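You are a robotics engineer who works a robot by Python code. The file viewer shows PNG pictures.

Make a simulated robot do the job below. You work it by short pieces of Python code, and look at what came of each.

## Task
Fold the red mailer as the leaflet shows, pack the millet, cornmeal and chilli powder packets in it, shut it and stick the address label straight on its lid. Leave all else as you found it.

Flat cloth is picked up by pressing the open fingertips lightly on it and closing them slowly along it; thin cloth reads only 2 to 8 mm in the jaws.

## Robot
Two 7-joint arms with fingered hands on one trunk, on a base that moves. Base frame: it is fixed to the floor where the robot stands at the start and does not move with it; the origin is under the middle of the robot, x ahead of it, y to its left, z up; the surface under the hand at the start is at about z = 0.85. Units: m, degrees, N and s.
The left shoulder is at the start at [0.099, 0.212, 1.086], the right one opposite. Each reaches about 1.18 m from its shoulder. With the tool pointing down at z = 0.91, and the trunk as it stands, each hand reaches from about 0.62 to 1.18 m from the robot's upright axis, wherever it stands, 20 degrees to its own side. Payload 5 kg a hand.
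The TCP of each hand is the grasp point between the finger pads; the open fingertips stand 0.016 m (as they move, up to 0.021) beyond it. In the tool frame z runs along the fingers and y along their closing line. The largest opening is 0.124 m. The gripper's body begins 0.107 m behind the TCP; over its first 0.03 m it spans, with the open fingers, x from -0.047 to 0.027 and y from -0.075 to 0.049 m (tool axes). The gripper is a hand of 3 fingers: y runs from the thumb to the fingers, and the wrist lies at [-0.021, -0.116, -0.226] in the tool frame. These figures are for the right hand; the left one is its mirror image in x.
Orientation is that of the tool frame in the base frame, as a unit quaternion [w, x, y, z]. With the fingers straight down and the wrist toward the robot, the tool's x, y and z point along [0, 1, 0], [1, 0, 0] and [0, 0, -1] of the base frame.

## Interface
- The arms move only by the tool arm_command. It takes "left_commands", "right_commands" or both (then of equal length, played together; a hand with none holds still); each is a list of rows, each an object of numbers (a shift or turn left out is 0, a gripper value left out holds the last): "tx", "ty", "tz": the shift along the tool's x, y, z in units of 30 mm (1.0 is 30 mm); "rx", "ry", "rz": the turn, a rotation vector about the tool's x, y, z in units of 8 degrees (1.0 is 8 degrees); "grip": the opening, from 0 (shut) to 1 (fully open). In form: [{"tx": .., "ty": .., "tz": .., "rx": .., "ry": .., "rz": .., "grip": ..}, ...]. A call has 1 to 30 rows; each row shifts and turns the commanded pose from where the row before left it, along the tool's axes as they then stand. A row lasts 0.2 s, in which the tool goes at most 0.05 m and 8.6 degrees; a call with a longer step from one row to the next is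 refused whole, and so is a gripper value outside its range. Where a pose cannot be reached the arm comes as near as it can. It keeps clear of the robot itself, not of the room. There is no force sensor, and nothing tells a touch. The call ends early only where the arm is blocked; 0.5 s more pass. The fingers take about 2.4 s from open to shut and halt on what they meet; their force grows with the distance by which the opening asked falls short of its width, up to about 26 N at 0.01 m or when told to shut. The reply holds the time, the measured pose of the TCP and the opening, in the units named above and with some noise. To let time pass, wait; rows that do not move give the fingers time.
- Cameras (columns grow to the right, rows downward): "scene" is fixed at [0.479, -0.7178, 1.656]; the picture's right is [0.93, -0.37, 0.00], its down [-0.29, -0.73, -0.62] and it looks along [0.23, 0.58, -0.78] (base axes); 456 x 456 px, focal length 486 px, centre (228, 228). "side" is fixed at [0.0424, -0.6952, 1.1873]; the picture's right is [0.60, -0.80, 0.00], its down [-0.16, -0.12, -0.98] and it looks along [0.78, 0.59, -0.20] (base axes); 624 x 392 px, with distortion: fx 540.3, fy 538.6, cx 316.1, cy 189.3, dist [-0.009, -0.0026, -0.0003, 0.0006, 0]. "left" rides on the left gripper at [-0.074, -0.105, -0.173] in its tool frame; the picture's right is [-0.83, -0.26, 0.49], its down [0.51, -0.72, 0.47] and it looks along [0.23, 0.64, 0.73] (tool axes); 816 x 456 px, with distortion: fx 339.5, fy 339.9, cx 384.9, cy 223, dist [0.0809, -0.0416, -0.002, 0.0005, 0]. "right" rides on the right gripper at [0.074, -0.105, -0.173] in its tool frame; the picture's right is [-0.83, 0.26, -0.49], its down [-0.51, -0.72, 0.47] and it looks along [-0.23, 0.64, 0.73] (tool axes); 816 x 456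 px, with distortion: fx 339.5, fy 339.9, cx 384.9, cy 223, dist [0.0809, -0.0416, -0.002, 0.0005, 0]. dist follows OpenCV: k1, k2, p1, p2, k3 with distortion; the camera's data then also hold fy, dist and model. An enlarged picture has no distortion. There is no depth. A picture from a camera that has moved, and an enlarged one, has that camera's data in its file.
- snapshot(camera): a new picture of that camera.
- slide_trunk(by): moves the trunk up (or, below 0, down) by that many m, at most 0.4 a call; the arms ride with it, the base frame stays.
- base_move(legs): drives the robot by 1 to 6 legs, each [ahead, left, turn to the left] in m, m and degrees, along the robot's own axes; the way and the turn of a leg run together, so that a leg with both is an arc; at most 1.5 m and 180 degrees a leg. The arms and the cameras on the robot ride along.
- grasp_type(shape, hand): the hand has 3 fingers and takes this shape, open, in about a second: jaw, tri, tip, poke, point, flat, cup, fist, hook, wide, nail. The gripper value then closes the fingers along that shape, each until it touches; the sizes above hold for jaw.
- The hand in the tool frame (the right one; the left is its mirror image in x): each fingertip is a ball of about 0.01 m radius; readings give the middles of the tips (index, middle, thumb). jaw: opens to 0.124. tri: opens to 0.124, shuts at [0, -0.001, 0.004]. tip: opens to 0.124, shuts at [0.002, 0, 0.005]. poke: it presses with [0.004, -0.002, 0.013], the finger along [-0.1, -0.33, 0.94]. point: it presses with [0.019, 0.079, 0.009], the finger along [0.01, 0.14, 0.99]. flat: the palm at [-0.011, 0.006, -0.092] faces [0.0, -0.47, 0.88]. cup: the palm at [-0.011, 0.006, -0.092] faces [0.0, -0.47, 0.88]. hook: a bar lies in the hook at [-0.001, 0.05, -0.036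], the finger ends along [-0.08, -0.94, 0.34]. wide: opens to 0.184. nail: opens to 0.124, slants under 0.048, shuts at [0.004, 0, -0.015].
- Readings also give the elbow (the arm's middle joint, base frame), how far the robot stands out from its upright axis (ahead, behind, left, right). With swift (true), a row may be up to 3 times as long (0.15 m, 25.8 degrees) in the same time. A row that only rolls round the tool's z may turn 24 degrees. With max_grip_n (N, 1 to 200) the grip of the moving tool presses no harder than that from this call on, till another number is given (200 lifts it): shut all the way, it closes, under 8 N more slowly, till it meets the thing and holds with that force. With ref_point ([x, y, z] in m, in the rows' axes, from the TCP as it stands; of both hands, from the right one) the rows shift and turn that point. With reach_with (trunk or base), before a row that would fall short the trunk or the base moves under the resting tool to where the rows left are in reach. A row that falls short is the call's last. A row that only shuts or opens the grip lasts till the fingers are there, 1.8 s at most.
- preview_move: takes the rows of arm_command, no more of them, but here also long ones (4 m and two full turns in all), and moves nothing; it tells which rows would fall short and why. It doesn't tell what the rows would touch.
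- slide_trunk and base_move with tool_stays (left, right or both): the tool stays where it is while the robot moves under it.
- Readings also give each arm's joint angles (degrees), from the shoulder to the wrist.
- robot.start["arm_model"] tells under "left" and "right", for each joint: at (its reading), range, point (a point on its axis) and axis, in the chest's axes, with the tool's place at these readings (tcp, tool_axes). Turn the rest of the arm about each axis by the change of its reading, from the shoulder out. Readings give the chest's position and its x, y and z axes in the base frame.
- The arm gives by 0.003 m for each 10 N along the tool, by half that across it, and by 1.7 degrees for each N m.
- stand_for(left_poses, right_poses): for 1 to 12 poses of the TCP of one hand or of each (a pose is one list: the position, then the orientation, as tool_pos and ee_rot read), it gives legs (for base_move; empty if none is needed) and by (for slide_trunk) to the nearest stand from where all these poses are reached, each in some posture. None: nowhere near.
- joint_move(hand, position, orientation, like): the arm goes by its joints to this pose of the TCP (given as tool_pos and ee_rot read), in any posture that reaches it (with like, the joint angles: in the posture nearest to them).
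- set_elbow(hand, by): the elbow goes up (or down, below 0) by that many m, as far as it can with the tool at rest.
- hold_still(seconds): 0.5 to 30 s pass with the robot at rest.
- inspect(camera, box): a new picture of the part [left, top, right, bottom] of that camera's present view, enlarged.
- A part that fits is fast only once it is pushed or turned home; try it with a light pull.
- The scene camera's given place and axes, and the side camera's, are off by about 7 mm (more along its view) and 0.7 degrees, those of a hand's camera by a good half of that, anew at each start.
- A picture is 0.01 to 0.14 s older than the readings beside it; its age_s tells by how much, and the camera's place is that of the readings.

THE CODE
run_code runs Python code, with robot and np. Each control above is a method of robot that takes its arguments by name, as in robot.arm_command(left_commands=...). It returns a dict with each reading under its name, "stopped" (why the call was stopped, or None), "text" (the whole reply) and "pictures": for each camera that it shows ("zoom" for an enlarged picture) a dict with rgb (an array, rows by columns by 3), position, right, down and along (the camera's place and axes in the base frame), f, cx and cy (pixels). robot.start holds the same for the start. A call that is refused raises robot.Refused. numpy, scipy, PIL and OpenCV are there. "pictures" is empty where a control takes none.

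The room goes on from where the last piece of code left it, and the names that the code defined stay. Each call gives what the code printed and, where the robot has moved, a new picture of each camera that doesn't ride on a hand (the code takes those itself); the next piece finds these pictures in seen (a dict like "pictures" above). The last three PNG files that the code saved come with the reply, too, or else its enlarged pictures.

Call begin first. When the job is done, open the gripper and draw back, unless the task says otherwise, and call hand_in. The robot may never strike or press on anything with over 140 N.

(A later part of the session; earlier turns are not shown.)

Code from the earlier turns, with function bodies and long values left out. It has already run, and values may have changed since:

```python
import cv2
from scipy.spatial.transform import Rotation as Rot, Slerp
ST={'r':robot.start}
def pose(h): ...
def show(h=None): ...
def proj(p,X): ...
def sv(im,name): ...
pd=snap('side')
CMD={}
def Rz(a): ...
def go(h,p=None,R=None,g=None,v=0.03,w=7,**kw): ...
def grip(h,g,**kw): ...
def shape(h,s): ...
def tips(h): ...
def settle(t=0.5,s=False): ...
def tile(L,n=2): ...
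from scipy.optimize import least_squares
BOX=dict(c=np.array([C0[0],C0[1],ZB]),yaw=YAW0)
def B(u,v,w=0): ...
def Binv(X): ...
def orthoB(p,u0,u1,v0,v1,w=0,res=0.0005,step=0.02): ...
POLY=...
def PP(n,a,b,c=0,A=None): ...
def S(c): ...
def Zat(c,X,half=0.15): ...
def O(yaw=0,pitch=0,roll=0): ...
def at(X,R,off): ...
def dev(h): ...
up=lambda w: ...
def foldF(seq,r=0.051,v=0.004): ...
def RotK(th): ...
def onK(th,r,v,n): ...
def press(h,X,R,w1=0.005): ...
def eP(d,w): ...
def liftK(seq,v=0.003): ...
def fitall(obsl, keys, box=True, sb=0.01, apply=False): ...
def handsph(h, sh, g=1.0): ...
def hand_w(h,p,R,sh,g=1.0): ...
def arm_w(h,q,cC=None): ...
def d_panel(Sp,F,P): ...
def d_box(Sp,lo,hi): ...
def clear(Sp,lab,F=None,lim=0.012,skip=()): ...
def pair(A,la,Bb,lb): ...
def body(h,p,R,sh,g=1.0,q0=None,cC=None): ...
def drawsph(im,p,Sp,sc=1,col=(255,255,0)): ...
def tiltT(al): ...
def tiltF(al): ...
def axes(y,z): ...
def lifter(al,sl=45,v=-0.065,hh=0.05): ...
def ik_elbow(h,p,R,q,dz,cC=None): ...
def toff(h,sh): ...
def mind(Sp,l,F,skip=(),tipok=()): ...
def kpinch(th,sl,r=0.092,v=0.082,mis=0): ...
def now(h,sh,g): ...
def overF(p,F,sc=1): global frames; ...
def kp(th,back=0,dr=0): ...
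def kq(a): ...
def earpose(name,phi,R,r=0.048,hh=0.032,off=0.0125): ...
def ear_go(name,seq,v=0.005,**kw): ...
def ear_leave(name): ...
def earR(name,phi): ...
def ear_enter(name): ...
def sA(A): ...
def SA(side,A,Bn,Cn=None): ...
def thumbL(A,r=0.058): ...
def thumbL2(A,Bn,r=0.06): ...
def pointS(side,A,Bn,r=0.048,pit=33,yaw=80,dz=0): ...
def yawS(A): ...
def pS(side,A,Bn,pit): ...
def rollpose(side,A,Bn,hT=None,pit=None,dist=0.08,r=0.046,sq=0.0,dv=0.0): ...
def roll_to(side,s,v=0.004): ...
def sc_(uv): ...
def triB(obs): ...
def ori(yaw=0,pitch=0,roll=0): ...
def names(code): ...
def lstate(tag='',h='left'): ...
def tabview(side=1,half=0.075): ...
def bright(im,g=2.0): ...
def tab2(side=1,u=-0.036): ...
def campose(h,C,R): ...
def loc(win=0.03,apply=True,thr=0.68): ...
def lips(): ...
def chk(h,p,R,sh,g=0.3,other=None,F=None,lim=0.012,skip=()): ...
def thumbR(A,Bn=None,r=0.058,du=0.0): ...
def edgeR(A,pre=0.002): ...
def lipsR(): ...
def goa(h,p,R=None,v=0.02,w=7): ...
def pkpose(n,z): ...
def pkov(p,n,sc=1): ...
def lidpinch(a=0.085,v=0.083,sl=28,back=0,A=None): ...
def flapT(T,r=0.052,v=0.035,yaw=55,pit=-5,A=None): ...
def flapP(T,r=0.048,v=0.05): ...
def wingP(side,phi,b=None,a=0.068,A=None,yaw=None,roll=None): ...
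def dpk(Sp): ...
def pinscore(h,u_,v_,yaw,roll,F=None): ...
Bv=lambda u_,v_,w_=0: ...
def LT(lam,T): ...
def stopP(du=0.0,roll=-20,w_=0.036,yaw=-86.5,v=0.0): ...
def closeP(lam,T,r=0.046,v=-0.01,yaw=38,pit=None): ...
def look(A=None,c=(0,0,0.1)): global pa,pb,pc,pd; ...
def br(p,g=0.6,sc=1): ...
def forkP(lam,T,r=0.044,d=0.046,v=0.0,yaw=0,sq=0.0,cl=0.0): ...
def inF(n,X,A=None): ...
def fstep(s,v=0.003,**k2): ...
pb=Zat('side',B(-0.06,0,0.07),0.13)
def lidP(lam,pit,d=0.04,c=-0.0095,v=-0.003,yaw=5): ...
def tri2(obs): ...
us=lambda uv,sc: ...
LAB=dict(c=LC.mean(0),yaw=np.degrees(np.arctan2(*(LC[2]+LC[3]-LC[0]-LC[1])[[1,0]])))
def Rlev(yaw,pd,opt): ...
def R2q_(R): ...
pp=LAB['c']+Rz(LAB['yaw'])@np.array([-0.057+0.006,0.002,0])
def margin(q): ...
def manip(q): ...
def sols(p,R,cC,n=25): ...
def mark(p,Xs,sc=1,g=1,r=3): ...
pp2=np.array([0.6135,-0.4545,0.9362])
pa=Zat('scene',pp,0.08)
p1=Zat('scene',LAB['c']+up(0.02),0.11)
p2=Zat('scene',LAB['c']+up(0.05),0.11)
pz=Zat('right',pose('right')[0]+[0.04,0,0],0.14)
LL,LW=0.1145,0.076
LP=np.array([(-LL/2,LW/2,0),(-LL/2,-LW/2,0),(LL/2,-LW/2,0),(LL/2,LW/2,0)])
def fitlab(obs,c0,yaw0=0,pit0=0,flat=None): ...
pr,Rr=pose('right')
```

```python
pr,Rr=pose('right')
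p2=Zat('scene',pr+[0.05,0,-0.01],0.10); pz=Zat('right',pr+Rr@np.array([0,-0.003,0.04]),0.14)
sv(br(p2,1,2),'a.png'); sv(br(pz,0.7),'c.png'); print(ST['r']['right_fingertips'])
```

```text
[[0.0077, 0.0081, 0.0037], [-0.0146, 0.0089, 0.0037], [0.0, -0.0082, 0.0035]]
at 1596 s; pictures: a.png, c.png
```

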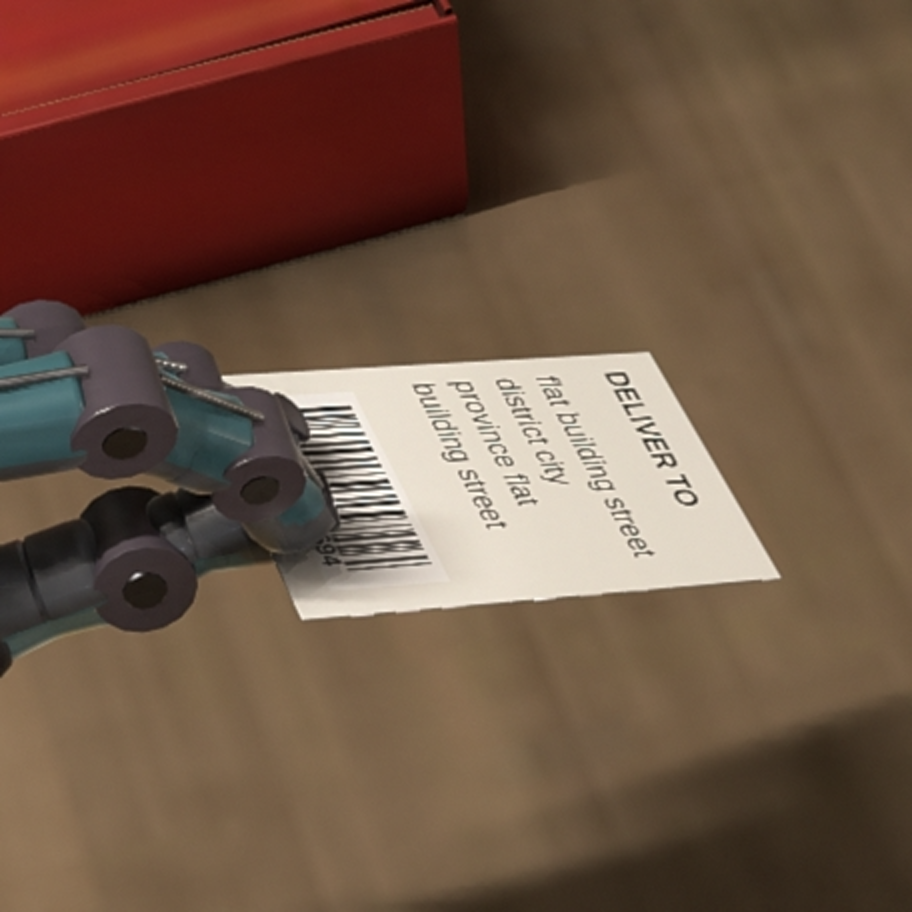

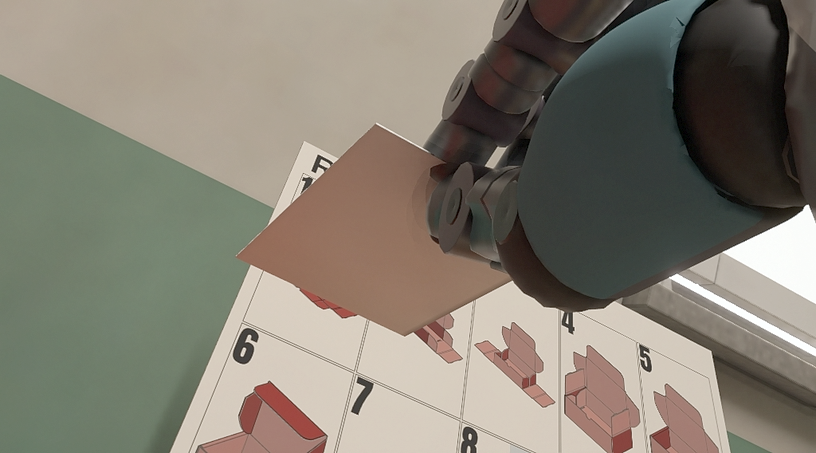

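```python
c,Rl=fitlab([(p2,2,{1:(302,620),2:(781,577),3:(648,352)}),(pz,1,{0:(377,124),3:(236,257),2:(405,335)})],pr+[0.05,0,0],0,18)
LT_=(Rr.T@(c-pr),Rr.T@Rl); print(LT_[0].round(4),LT_[1].round(3))
def labP(ufar,v,wfar,tilt,yaw=0,roll=0):
    Rl=Rz(BOX['yaw']+yaw)@Rot.from_euler('YX',[tilt,roll],degrees=True).as_matrix(); c=B(ufar,v,wfar)-Rl@np.array([LL/2,0,0])
    R=Rl@LT_[1].T; return c-R@LT_[0],R
print('hinge',Binv(PP('LID',0,0)),'front',Binv(PP('LID',0.133,0)))
for tl in (18,20,22,24):
    p,R=labP(0.058,-0.02,0.072,tl); print(tl,Binv(p).round(4),chk('right',p,R,'jaw',0.0,lim=0.02)[2],chk('right',p,R,'jaw',0.05,lim=0.02)[2])
def pinP(u,v,w,yaw=-80,pit=0,roll=0):
    R=O(yaw,pit,roll); return at(B(u,v,w),R,toff('left','point')),R
pq,Rq=labP(0.058,-0.02,0.072,22)
for yaw in (-90,-75,-60):
    print(yaw,chk('left',*pinP(0.05,-0.02,0.085,yaw),'point',lim=0.02,other=(pq,Rq,'jaw',0.0)))
```

```text
c [ 0.6559 -0.1544  1.0165] ypr [ 1.  18.  -1.2] res [-0.1  0.5  0.3  0.9  0.3  1.2 -0.1 -0.6 -0.5 -0.7 -0.4 -1. ]
[-0.0029 -0.0032  0.0564] [[ 0.038  0.999  0.035]
 [-0.107 -0.031  0.994]
 [ 0.993 -0.042  0.106]]
hinge [0.0703 0.     0.0705] front [-0.0627  0.      0.0682]
18 [-0.0508 -0.0149  0.1045] {'F': ('th1', 3), 'LID': ('th2', 6), 'T': ('th1', 7)} {'F': ('th1', 0), 'LID': ('th2', 3), 'T': ('th2', 4)}
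20 [-0.0496 -0.0149  0.1083] {'F': ('th1', 7), 'LID': ('th2', 10), 'T': ('th1', 10)} {'F': ('th1', 4), 'LID': ('th2', 7), 'T': ('th2', 8)}
22 [-0.0482 -0.0149  0.112 ] {'F': ('th1', 12), 'LID': ('th1', 14), 'T': ('th1', 14)} {'F': ('th1', 9), 'LID': ('th2', 11), 'T': ('th1', 12)}
24 [-0.0468 -0.0149  0.1157] {'F': ('th1', 17), 'LID': ('th1', 18), 'T': ('th1', 18)} {'F': ('th1', 14), 'LID': ('th1', 15), 'T': ('th1', 16)}
-90 [True, [100.0, 34.0, -46.0, 63.0, 94.0, -95.0, -66.0], {'K': ('ixT', 15), 'LID': ('ixT', 3)}, ('ix1', 'ixT', 70)]
-75 [True, [96.0, 40.0, -45.0, 75.0, 91.0, -86.0, -48.0], {'K': ('ixT', 15), 'LID': ('ixT', 3)}, ('th1', 'ixT', 61)]
-60 [True, [93.0, 45.0, -45.0, 86.0, 86.0, -79.0, -30.0], {'K': ('ixT', 15), 'LID': ('ixT', 3)}, ('th1', 'ixT', 46)]
at 1596 s; pictures: none, as the robot has not moved
```

```python
pq,Rq=labP(0.058,-0.02,0.072,20)
go('left',B(0.07,0.16,0.25),O(-85),v=0.025); shape('left','point'); 
go('left',*pinP(0.10,0.03,0.14,-85),v=0.02)
go('right',pq+up(0.055)+Bv(-0.01,-0.1,0),Rq,v=0.018,w=2); go('right',pq+up(0.04),Rq,v=0.012); goa('right',pq+up(0.015),Rq,v=0.005); show()
def lablook():
    global pa,pb,pd,pz,pr,Rr
    pr,Rr=pose('right'); pa=Zat('scene',B(0,0,0.07),0.14); pd=Zat('left',B(0,-0.0,0.07),0.19); pb=Zat('side',B(0,0,0.07),0.16); pz=Zat('right',pr+Rr@np.array([0,-0.003,0.04]),0.14)
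lablook()
sv(br(pa,0.8,2),'a.png'); sv(br(pd,0.8,1.5),'b.png'); sv(br(pz,0.7),'c.png')
```

```text
left p [0.7733 0.2997 1.0054] y [ 0.09 -1.    0.  ] z [-0. -0. -1.] open 0.1189 point J [108.5, 31.9, -47.0, 49.1, 93.3, -97.6, -69.3] elb [0.3582, 0.4432, 1.1123]
right p [0.6099 0.176  0.9891] y [ 0.24 -0.03  0.97] z [ 0.97 -0.04 -0.24] open 0.0002 jaw J [94.1, 11.7, -93.7, 105.0, -51.1, -98.1, 89.5] elb [0.3703, -0.2755, 0.9615]
t 1612.2 base [-0.1373, -0.0002, 0.2] trunk [-0.375, 0.189]
at 1612 s; pictures: scene, side, a.png, b.png, c.png
```

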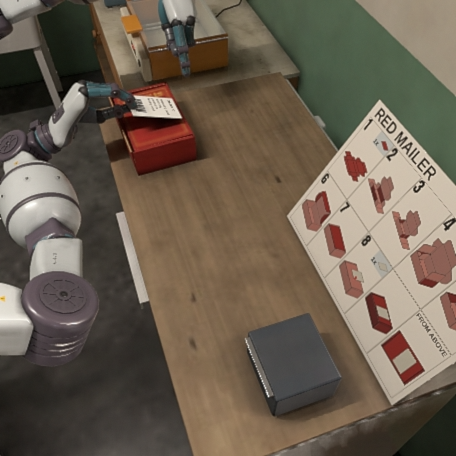

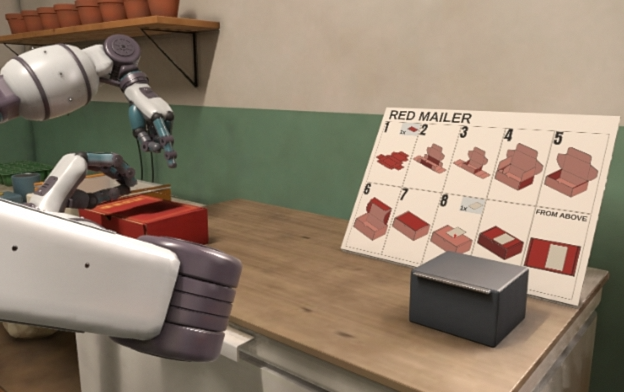

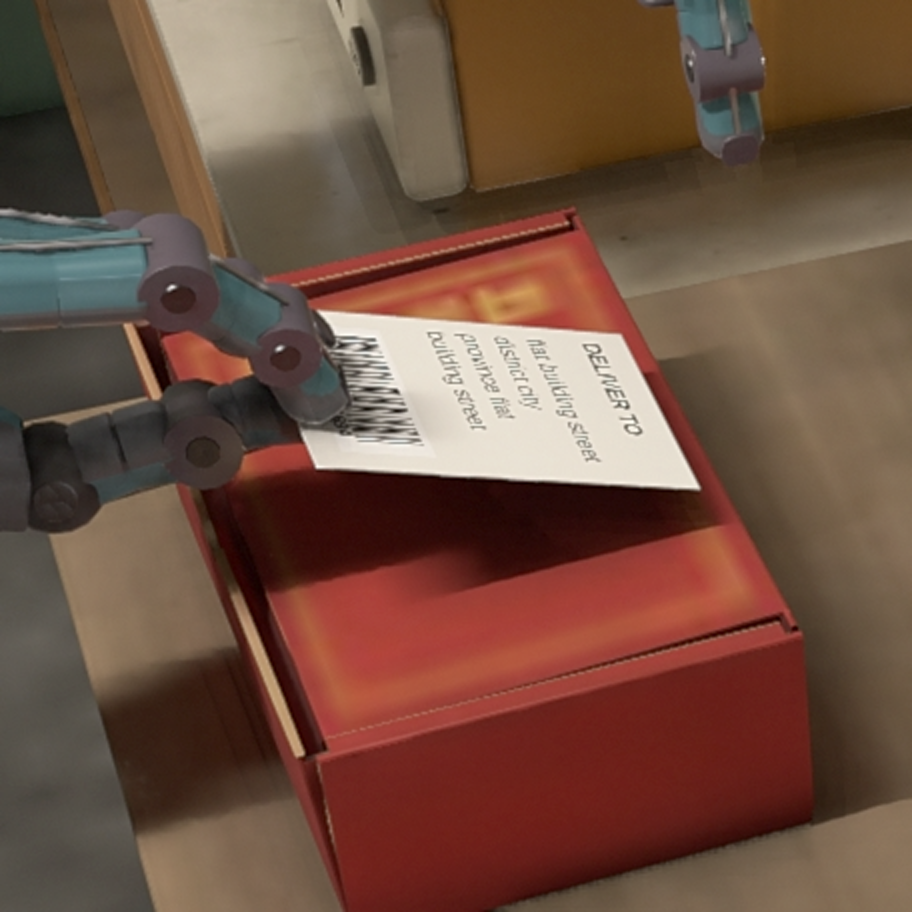

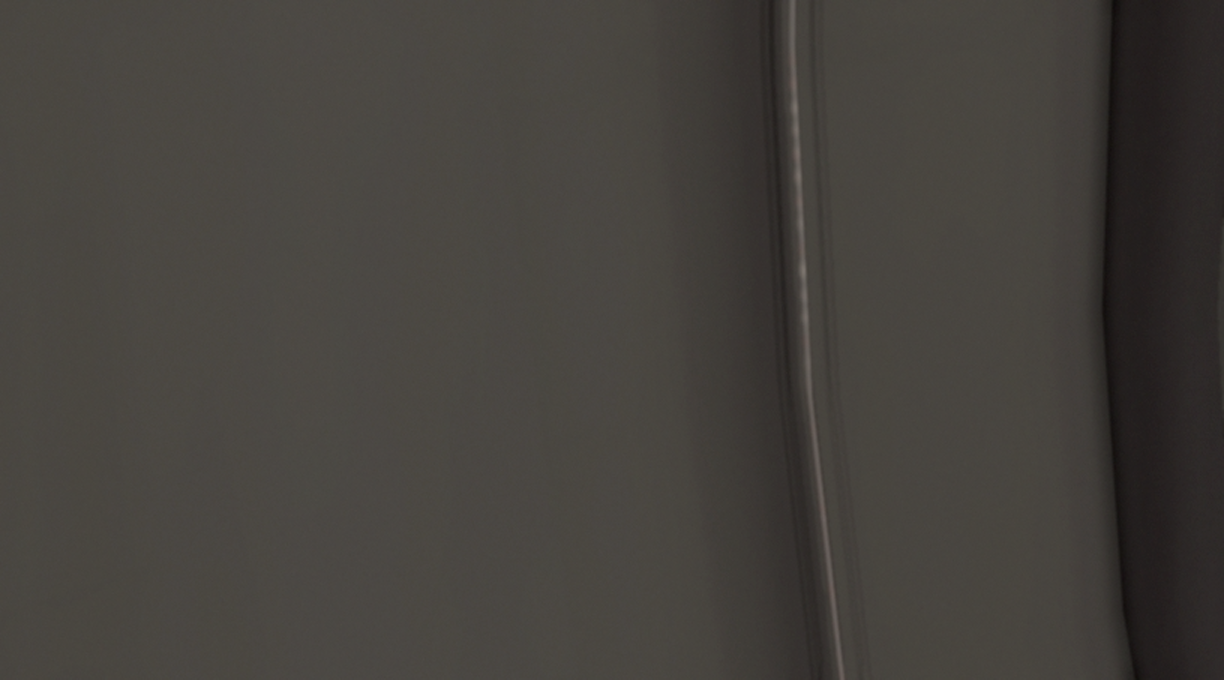

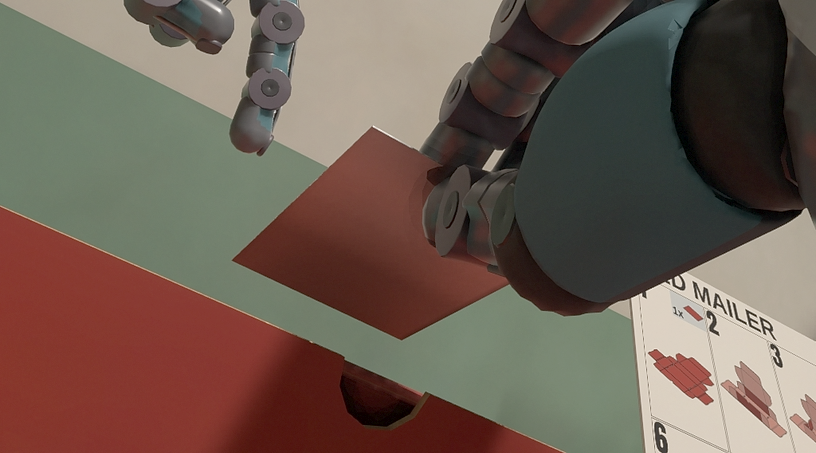

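```python
q=pinP(0.085,0.02,0.14,-65); print(chk('left',*q,'point',lim=0.03,other=(*pose('right'),'jaw',0.0)))
go('left',*q,v=0.015,w=4); settle(); show('left')
lablook()
sv(br(S('left'),0.8,1),'a.png'); sv(br(pd,0.8,1.5),'b.png'); sv(br(pb,0.7,2),'c.png')
```

```text
[True, [100.0, 42.0, -45.0, 73.0, 90.0, -86.0, -41.0], {}, ('thT', 'ixT', 111)]
  dev left [0.8 1.8 1.8] mm 0.3 deg
left p [0.7313 0.2902 1.0076] y [ 0.42 -0.91 -0.  ] z [-0.  0. -1.] open 0.1189 point J [100.3, 41.3, -44.2, 72.8, 89.3, -86.5, -41.4] elb [0.3024, 0.5087, 1.0687]
t 1614.2 base [-0.1374, -0.0002, 0.2] trunk [-0.375, 0.189]
at 1614 s; pictures: scene, side, a.png, b.png, c.png
```

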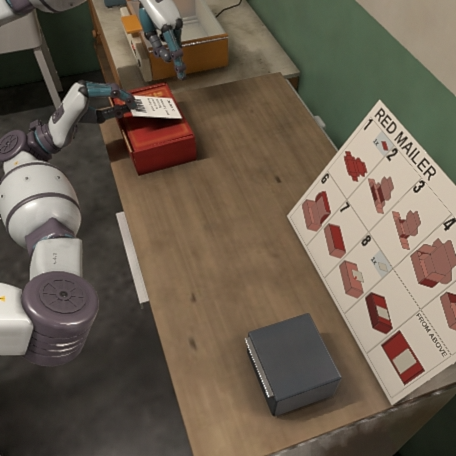

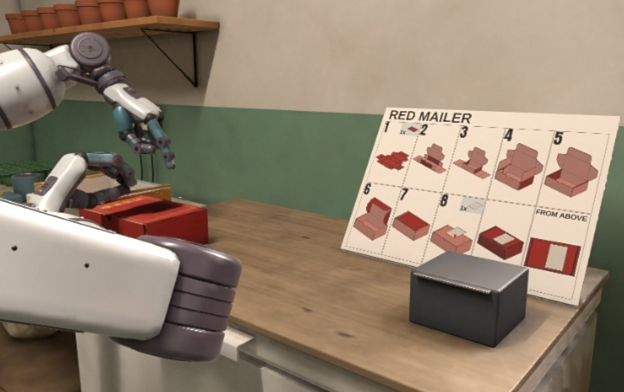

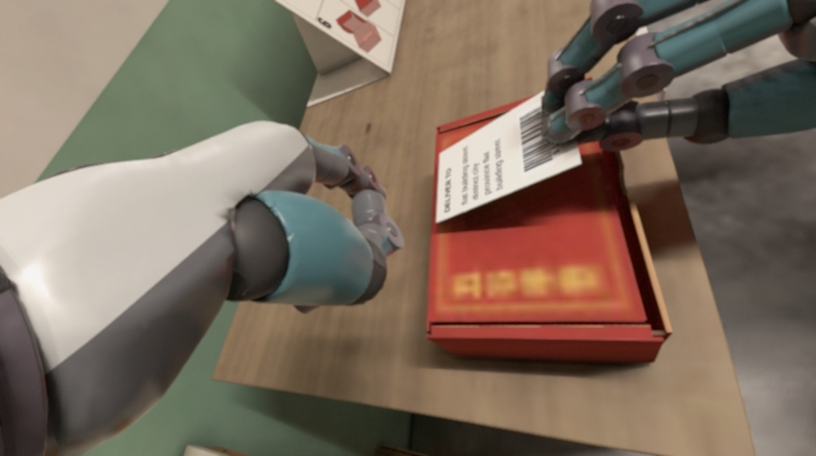

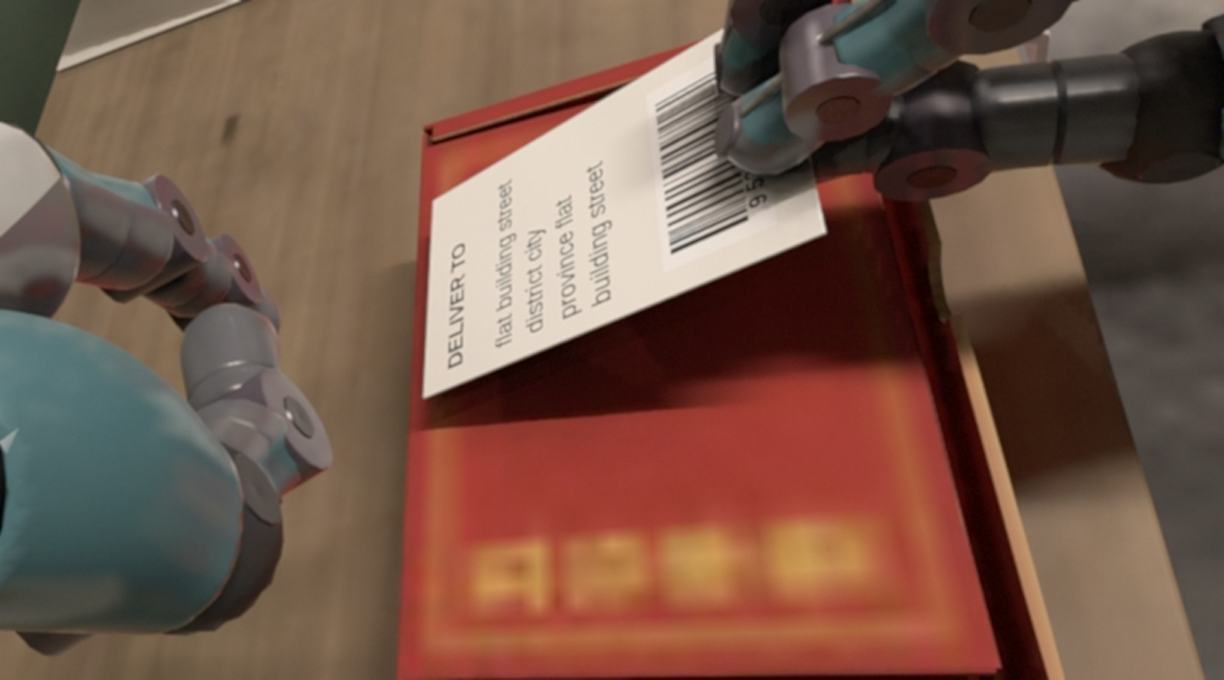

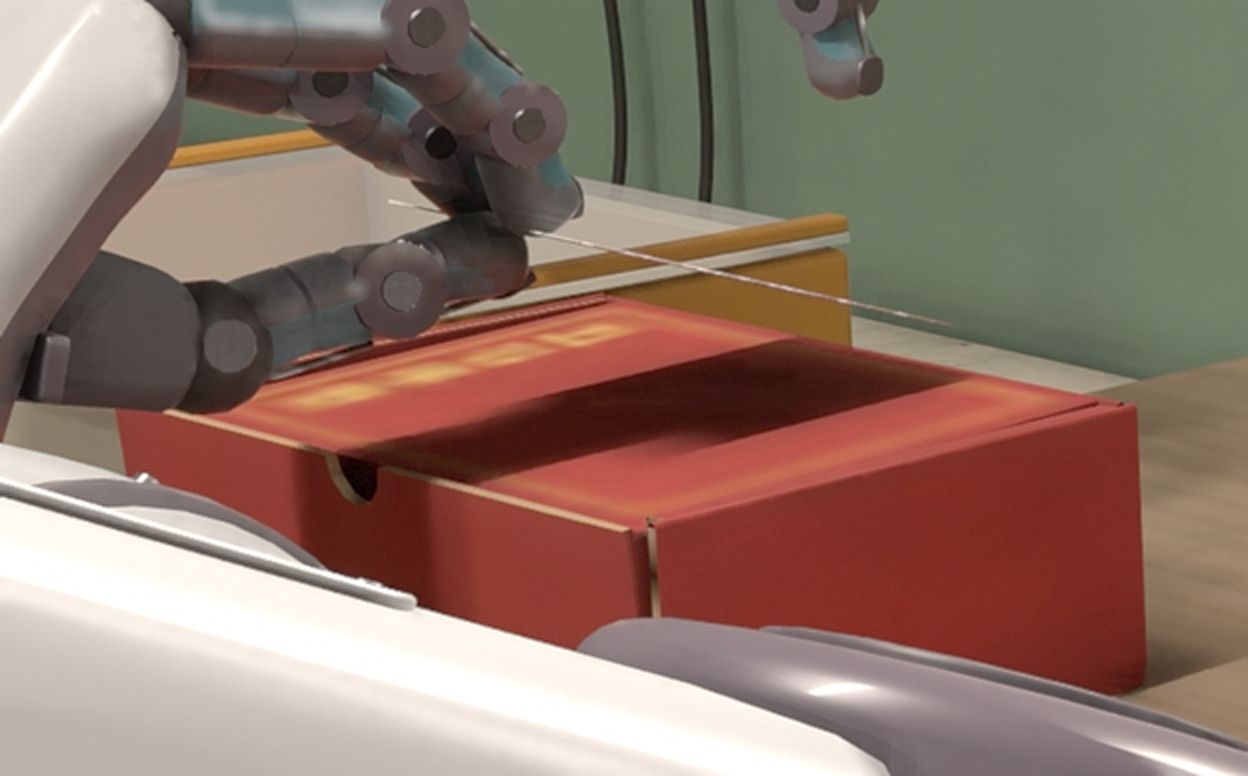

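```python
print(POLY['SR'],POLY['LID'],POLY['K'])
def joint(obs,c0,verbose=True):
    # obs: (pic,sc,[(boxpt,uv)],{labelcorner:uv}); unknown: box dx,dy,dyaw ; label pose in box frame ; per camera 2 pixel offsets + roll
    n=len(obs)
    def f(x):
        Rb=Rz(BOX['yaw']+x[2]); cb=BOX['c']+[x[0],x[1],0]; Rl=Rot.from_euler('ZYX',x[6:9],degrees=True).as_matrix(); XL=x[3:6]+LP@Rl.T; out=[]
        for k,(p,sc,bp,lp) in enumerate(obs):
            o=x[9+2*k:11+2*k]
            for X,uv in list(bp)+[(XL[i],uv) for i,uv in lp.items()]:
                Xw=cb+Rb@np.array(X); out.append((proj(p,Xw)[0]-us(uv,sc))*np.linalg.norm(Xw-p['position'])/p['f']*1000+o)
        out.append(x[9:]/6); out.append(np.array([x[0]/0.006,x[1]/0.006,x[2]/2])); return np.concatenate(out)
    s=least_squares(f,np.r_[0,0,0,c0,0,20,0,np.zeros(2*n)],x_scale=[.001,.001,1,.001,.001,.001,1,1,1]+[1]*2*n); x=s.x
    Rl=Rot.from_euler('ZYX',x[6:9],degrees=True).as_matrix(); XL=x[3:6]+LP@Rl.T
    print('box',x[:3].round(4),'label ypr',x[6:9].round(1),'cam off',x[9:].round(1)); print('corners',(XL*1000).round(1).tolist()); print('res',s.fun[:-2*n-3].round(1))
    return x,XL
BR_=(0.0705,-0.1085,0.0728); BL_=(0.0705,0.1085,0.0728); FR_=(-0.0705,-0.1085,0.0728); FL_=(-0.0705,0.1085,0.0728); bBR=(0.0705,-0.1085,-0.001)
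obs=[(pa,2,[(BR_,(803,632)),(BL_,(576,208)),(FR_,(317,760)),(bBR,(813,821))],{3:(621,333),2:(700,490),1:(316,467)}),
     (pd,1.5,[(BR_,(424,127)),((-0.064,0.096,0.069),(1000,669))],{2:(434,199),3:(423,398),0:(826,233)}),
     (pb,2,[(BR_,(1137,406)),(FR_,(657,524)),(BL_,(606,295)),(bBR,(1146,685))],{0:(389,201),2:(955,325)})]
x,XL=joint(obs,[0.0,-0.02,0.105])
c,Rl=fitlab([(pz,1,{0:(373,126),3:(232,260),2:(402,340)})],pr+[0.05,0,0],0,18); print(Binv(c+LP@Rl.T).round(4))
```

```text
[[ 0.    -0.07 ]
 [ 0.072 -0.07 ]
 [ 0.072  0.07 ]
 [ 0.     0.07 ]] [[ 0.    -0.096]
 [ 0.133 -0.096]
 [ 0.133  0.096]
 [ 0.     0.096]] [[ 0.     -0.1045]
 [ 0.0705 -0.1045]
 [ 0.0705  0.1045]
 [ 0.      0.1045]]
box [-0.0005  0.0024  0.304 ] label ypr [-0.4 20.   1. ] cam off [ 0.6  4.1  4.1 -2.6  1.8  4. ]
corners [[-47.8, 20.3, 128.2], [-48.8, -55.7, 127.0], [58.8, -56.5, 87.9], [59.8, 19.5, 89.1]]
res [-0.1  0.2 -1.1 -0.5  0.2 -0.5  0.4  0.6  0.5  0.1  0.3 -0.1 -0.2 -0.1 -0.5 -0.3 -0.9 -0.3  0.   0.4  0.  -0.1  1.2  0.3 -0.2 -0.5 -1.   0.  -0.5 -0.3  0.7
  1.2  0.2 -0.7  0.7  0.1]
c [0.6621 0.1716 0.9705] ypr [-0.5 19.9  0.7] res [-0.  0.  0.  0.  0.  0.]
[[-0.0511  0.0192  0.1246]
 [-0.0516 -0.0567  0.1237]
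 [ 0.056  -0.057   0.0847]
 [ 0.0565  0.019   0.0855]]
at 1614 s; pictures: none, as the robot has not moved
```

```python
def adjust(du=0,dv=0,dw=0,dyaw=0,droll=0,dtilt=0,v=0.003):
    p,R=CMD['right']; piv=p+R@(LT_[0]+LT_[1]@np.array([LL/2,0,0]))
    D=Rz(BOX['yaw'])@Rot.from_euler('ZYX',[dyaw,dtilt,droll],degrees=True).as_matrix()@Rz(-BOX['yaw'])
    go('right',piv+D@(p-piv)+Bv(du,dv,dw),D@R,v=v,w=1)
adjust(-0.0003,-0.0015,-0.011,0.6,-0.8); settle()
lablook()
pa2=Zat('scene',B(0.04,-0.03,0.07),0.085); pd2=Zat('left',B(0.04,-0.02,0.07),0.12)
sv(br(pa,0.8,2),'a.png'); sv(br(pd,0.8,1.5),'b.png'); sv(br(pb,0.7,2),'c.png')
```

```text
at 1616 s; pictures: scene, side, a.png, b.png, c.png
```

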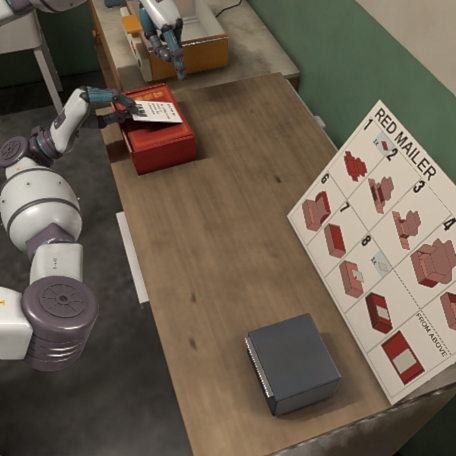

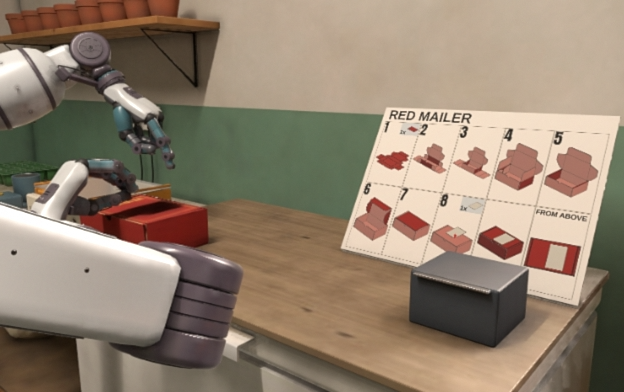

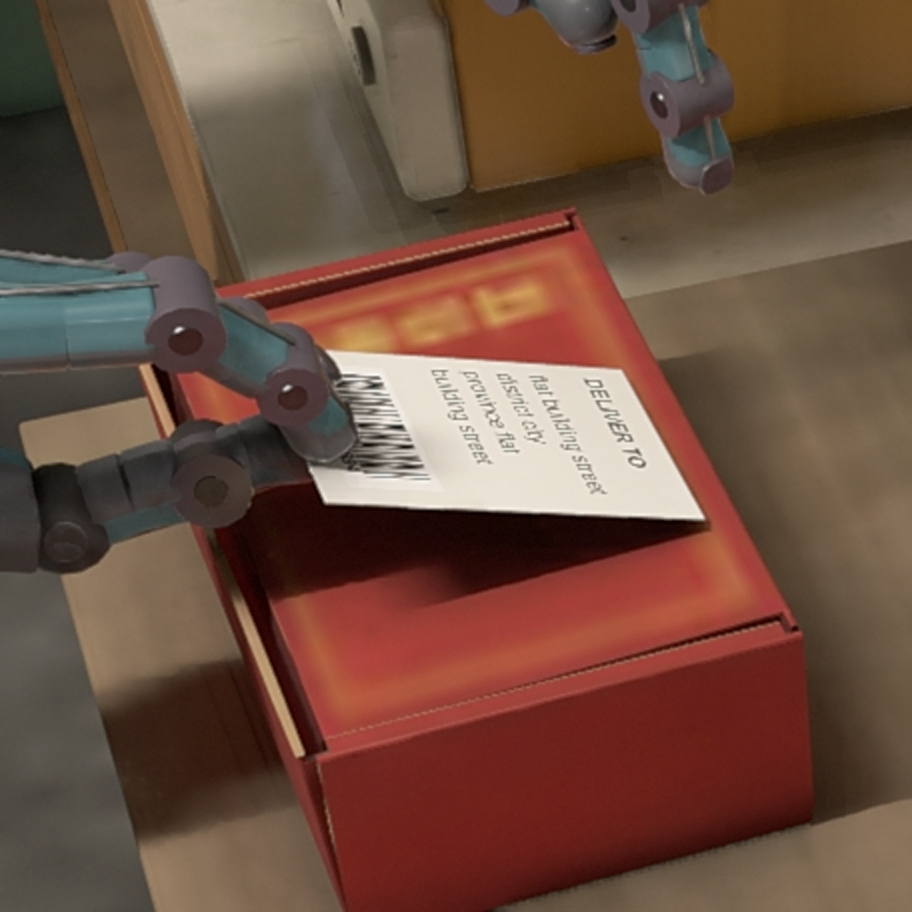

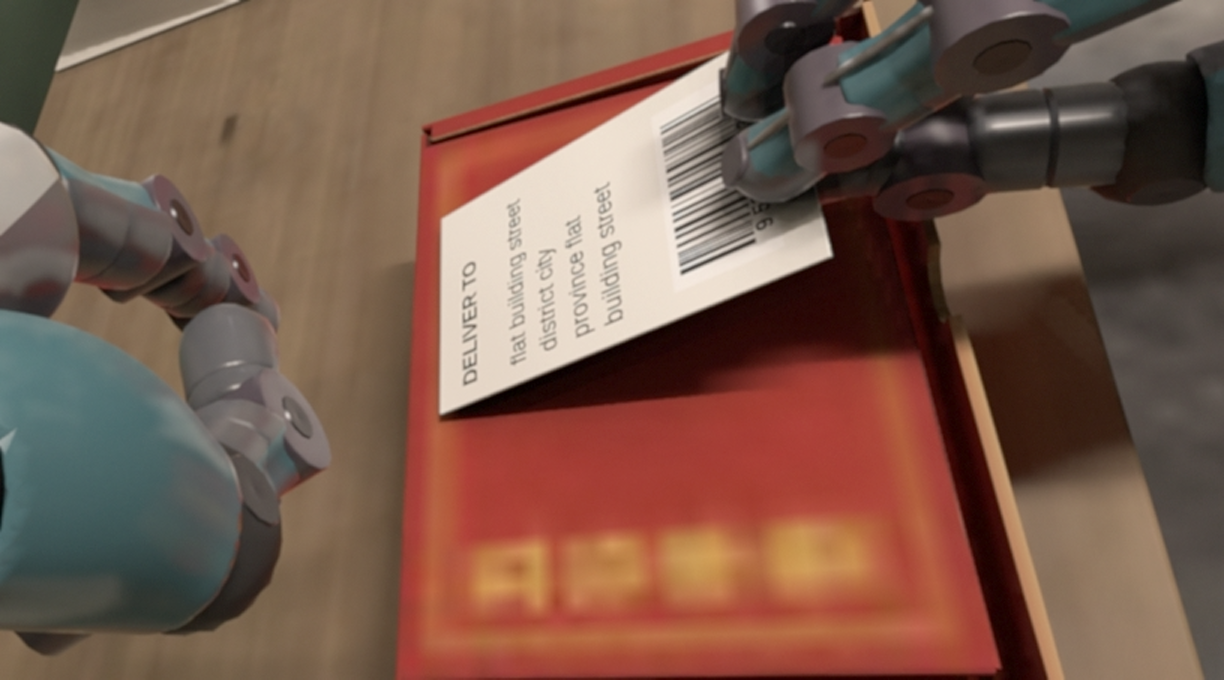

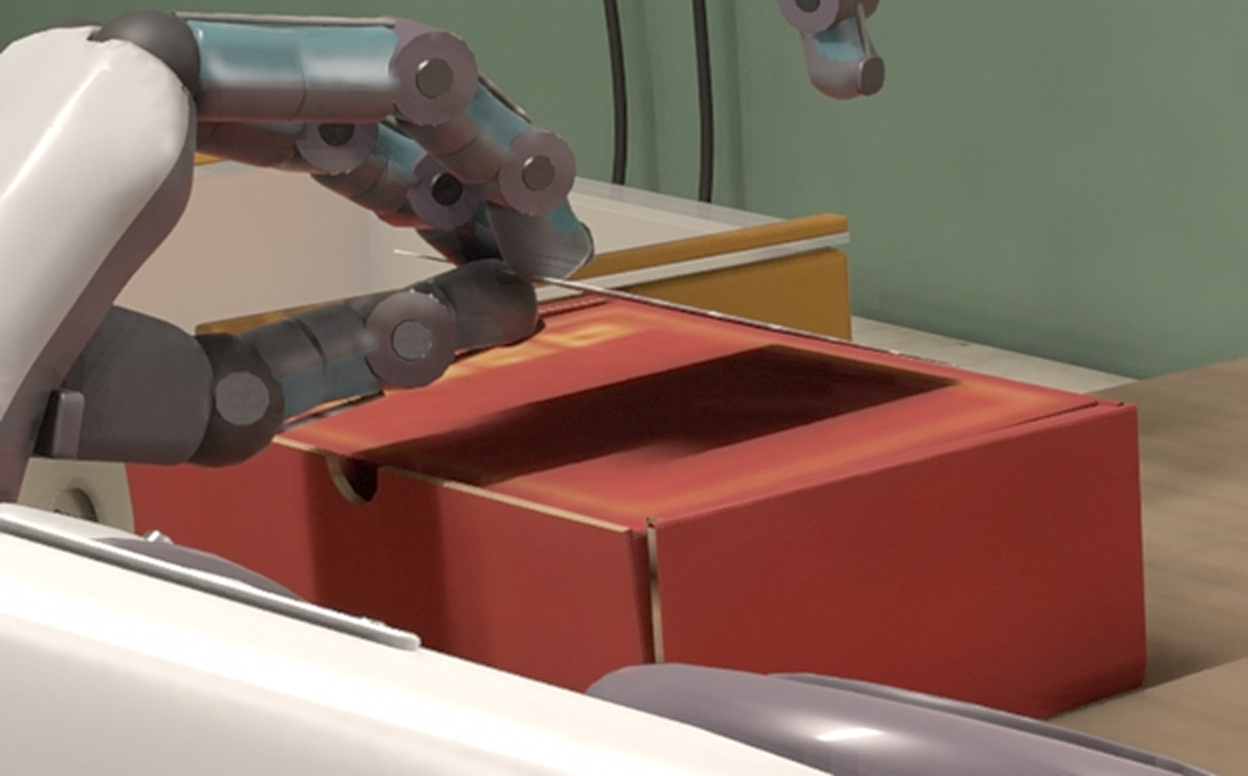

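```python
obs=[(pa,2,[(BR_,(803,632)),(BL_,(576,208)),(FR_,(317,760)),(bBR,(813,821))],{3:(621,369),2:(706,521),1:(325,503)}),
     (pd,1.5,[(BR_,(424,127)),((-0.064,0.096,0.069),(1000,669))],{2:(442,217),3:(440,415),0:(832,257)}),
     (pb,2,[(BR_,(1137,406)),(FR_,(657,524)),(BL_,(606,295)),(bBR,(1146,685))],{0:(395,251),2:(951,364)})]
x,XL=joint(obs,[0.0,-0.02,0.095])
sv(orthoB(pa,-0.09,0.09,-0.125,0.125,0.0755,0.00025,0.02),'a.png'); sv(orthoB(pd,-0.09,0.09,-0.125,0.125,0.0755,0.00025,0.02),'b.png')
```

```text
box [0.0001 0.0029 0.3167] label ypr [ 0.4 20.  -0.1] cam off [ 0.2  4.8  4.7 -3.3  1.4  4.1]
corners [[-49.0, 18.5, 116.3], [-48.3, -57.5, 116.4], [59.3, -56.7, 77.3], [58.6, 19.3, 77.1]]
res [-0.1  0.4 -1.1 -0.2  0.3 -0.3  0.5  0.8  0.5 -0.2 -0.1 -0.3 -0.1 -0.3 -1.  -0.5 -1.1 -0.3  0.4  0.6  0.1 -0.1  1.5  0.3 -0.6 -0.6 -1.2 -0.1 -0.8 -0.3  0.4
  1.1 -0.5 -0.8  2.6  0.5]
at 1616 s; pictures: a.png, b.png
```

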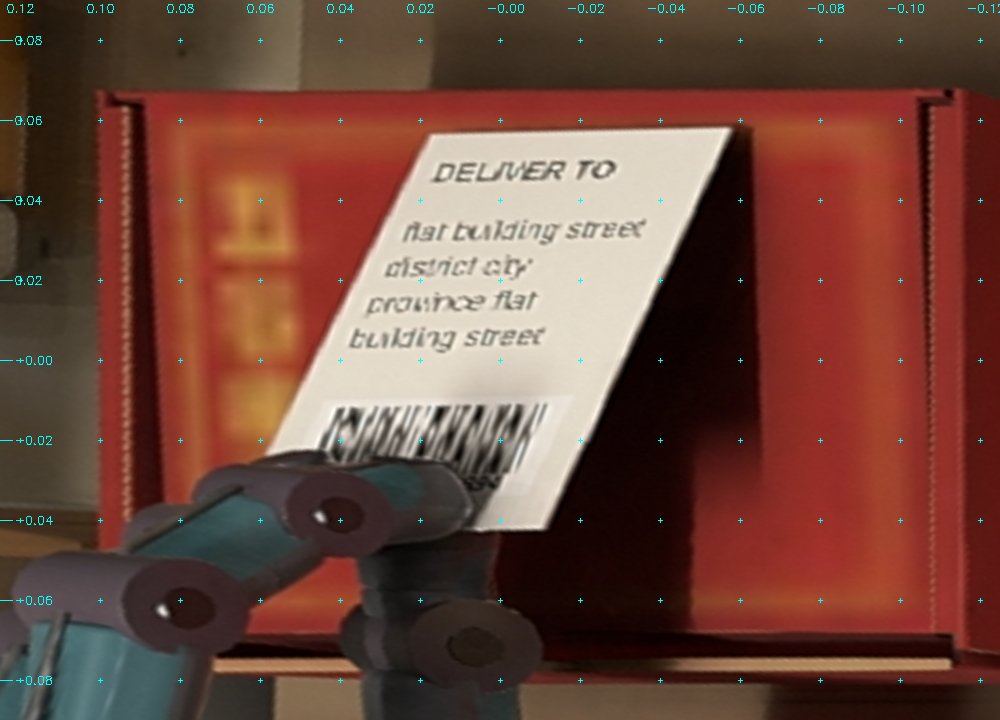

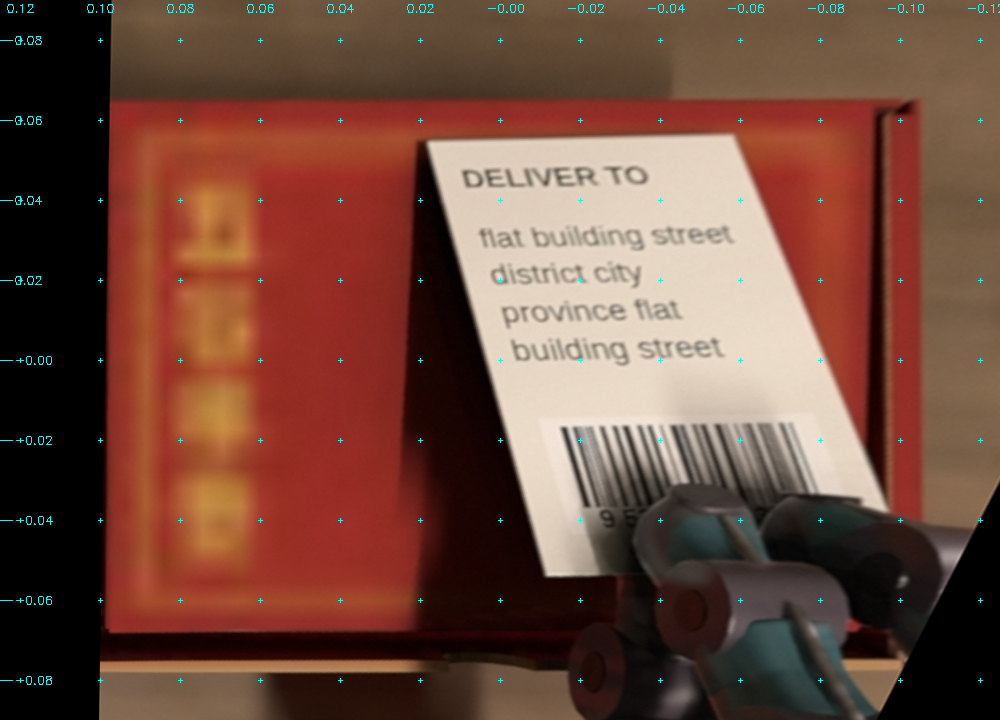

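```python
adjust(0,-0.0007,-0.003,-1.0,0); settle()
def edgefit(im,cols,r0,r1,ch,sign):
    ys=[]
    for c_ in cols:
        pr_=im[r0:r1,c_-2:c_+3].astype(float).mean(1); s=ch(pr_); d=sign*np.diff(cv2.GaussianBlur(s.reshape(-1,1),(1,7),1.5).ravel()); i=int(np.argmax(d)); lo,hi=max(0,i-4),min(len(d),i+5); w=np.clip(d[lo:hi],0,None); ys.append(r0+0.5+(w*np.arange(lo,hi)).sum()/w.sum())
    k=np.polyfit(cols,ys,1); return round(float(-np.degrees(np.arctan(k[0]))),2),round(float(np.polyval(k,580)),1)
def topcheck(w=0.072,save=True):
    global pa,pd
    pa=Zat('scene',B(0,0,0.07),0.14); pd=Zat('left',B(0,-0.0,0.07),0.19)
    for nm,p in (('a',pa),('b',pd)):
        im=orthoB(p,-0.09,0.09,-0.125,0.125,w,0.00025,0)
        e1=edgefit(im,np.arange(445,700,6),108,175,lambda q:q[:,2],1); e2=edgefit(im,np.arange(200,840,8),60,118,lambda q:(q[:,0]-q[:,1])/(q.sum(1)+30)*255,1)
        print(nm,'label edge',e1,'hinge',e2,'rel yaw',round(e1[0]-e2[0],2),'gap mm',round((e1[1]-e2[1])*0.25,1))
        if save: sv(orthoB(p,-0.09,0.09,-0.125,0.125,w,0.00025,0.02),nm+'.png')
topcheck()
pb=Zat('side',B(0.02,-0.02,0.07),0.10); sv(br(pb,0.7,2),'c.png')
```

```text
a label edge (-1.29, 127.8) hinge (0.42, 83.3) rel yaw -1.71 gap mm 11.1
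b label edge (-1.39, 134.1) hinge (-0.06, 92.9) rel yaw -1.33 gap mm 10.3
at 1617 s; pictures: scene, side, a.png, b.png, c.png
```

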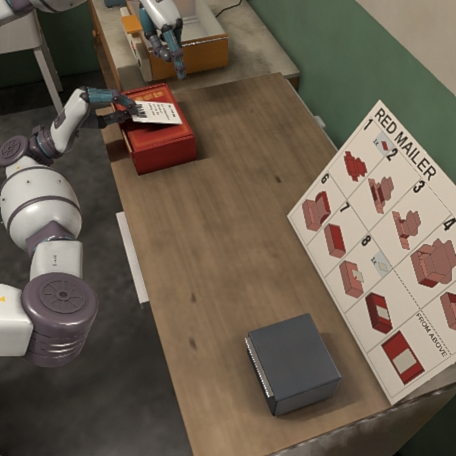

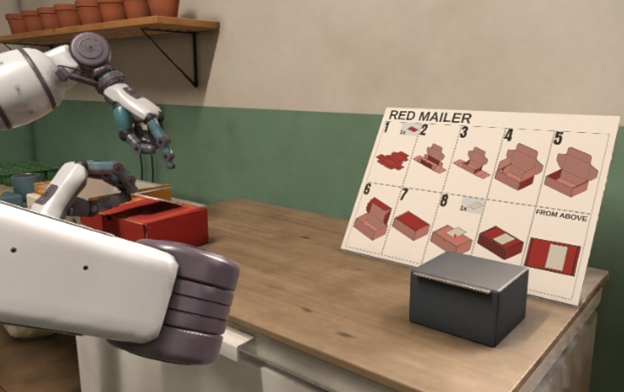

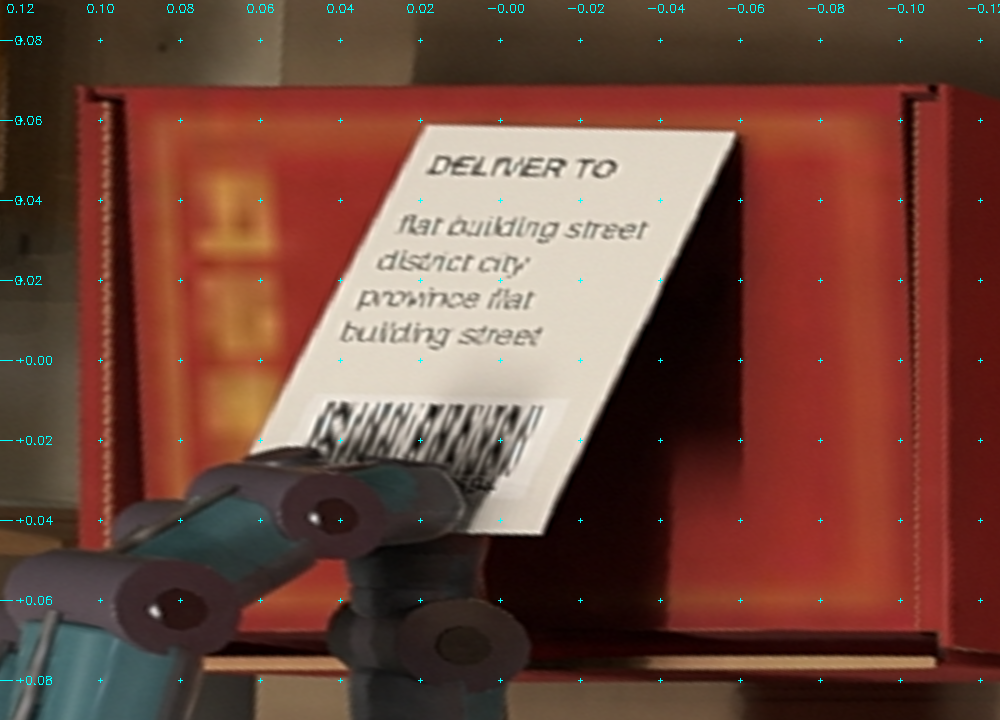

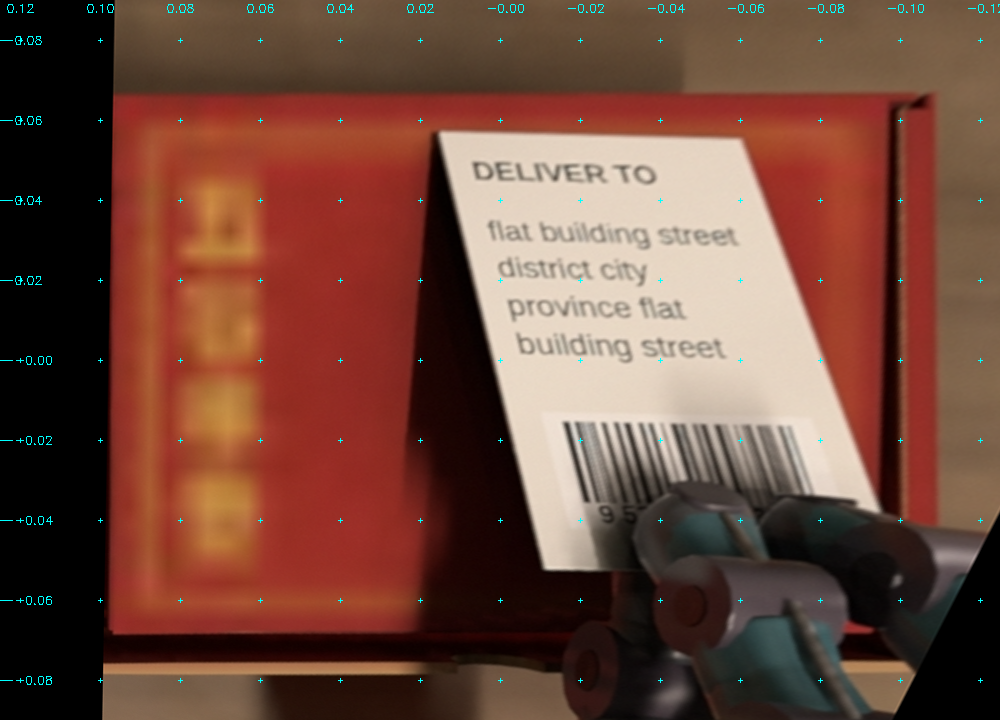

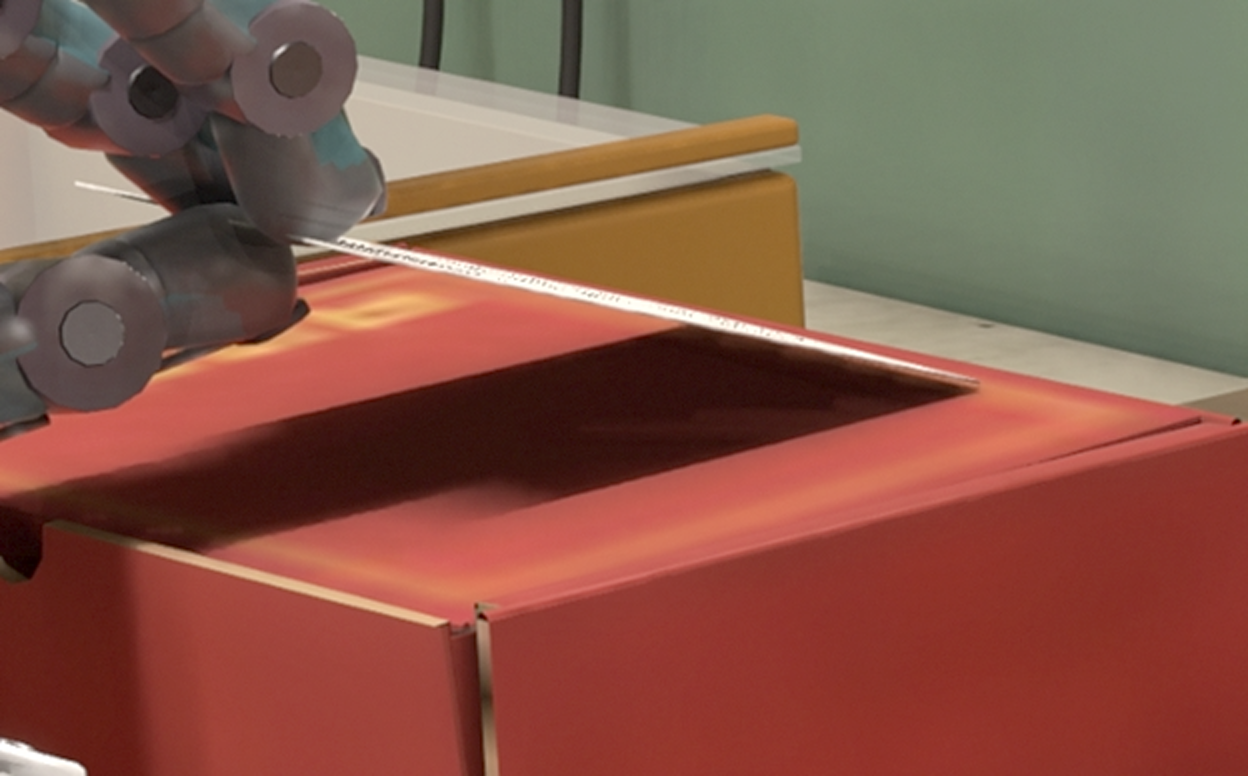

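```python
def rstate():
    p,R=pose('right'); print('   hand',Binv(p).round(4),'rot dev',np.degrees(Rot.from_matrix(R@CMD['right'][1].T).as_rotvec()).round(2))
rstate()
adjust(0,0,0.001,0.9,0); settle(); rstate(); topcheck()
```

```text
hand [-0.0497 -0.0154  0.11  ] rot dev [ 0.1  -0.23  0.05]
   hand [-0.0492 -0.0179  0.1095] rot dev [ 0.09 -0.23 -0.04]
a label edge (1.67, 128.4) hinge (0.43, 83.3) rel yaw 1.24 gap mm 11.3
b label edge (-0.63, 132.5) hinge (-0.06, 92.9) rel yaw -0.57 gap mm 9.9
at 1618 s; pictures: scene, side, a.png, b.png
```

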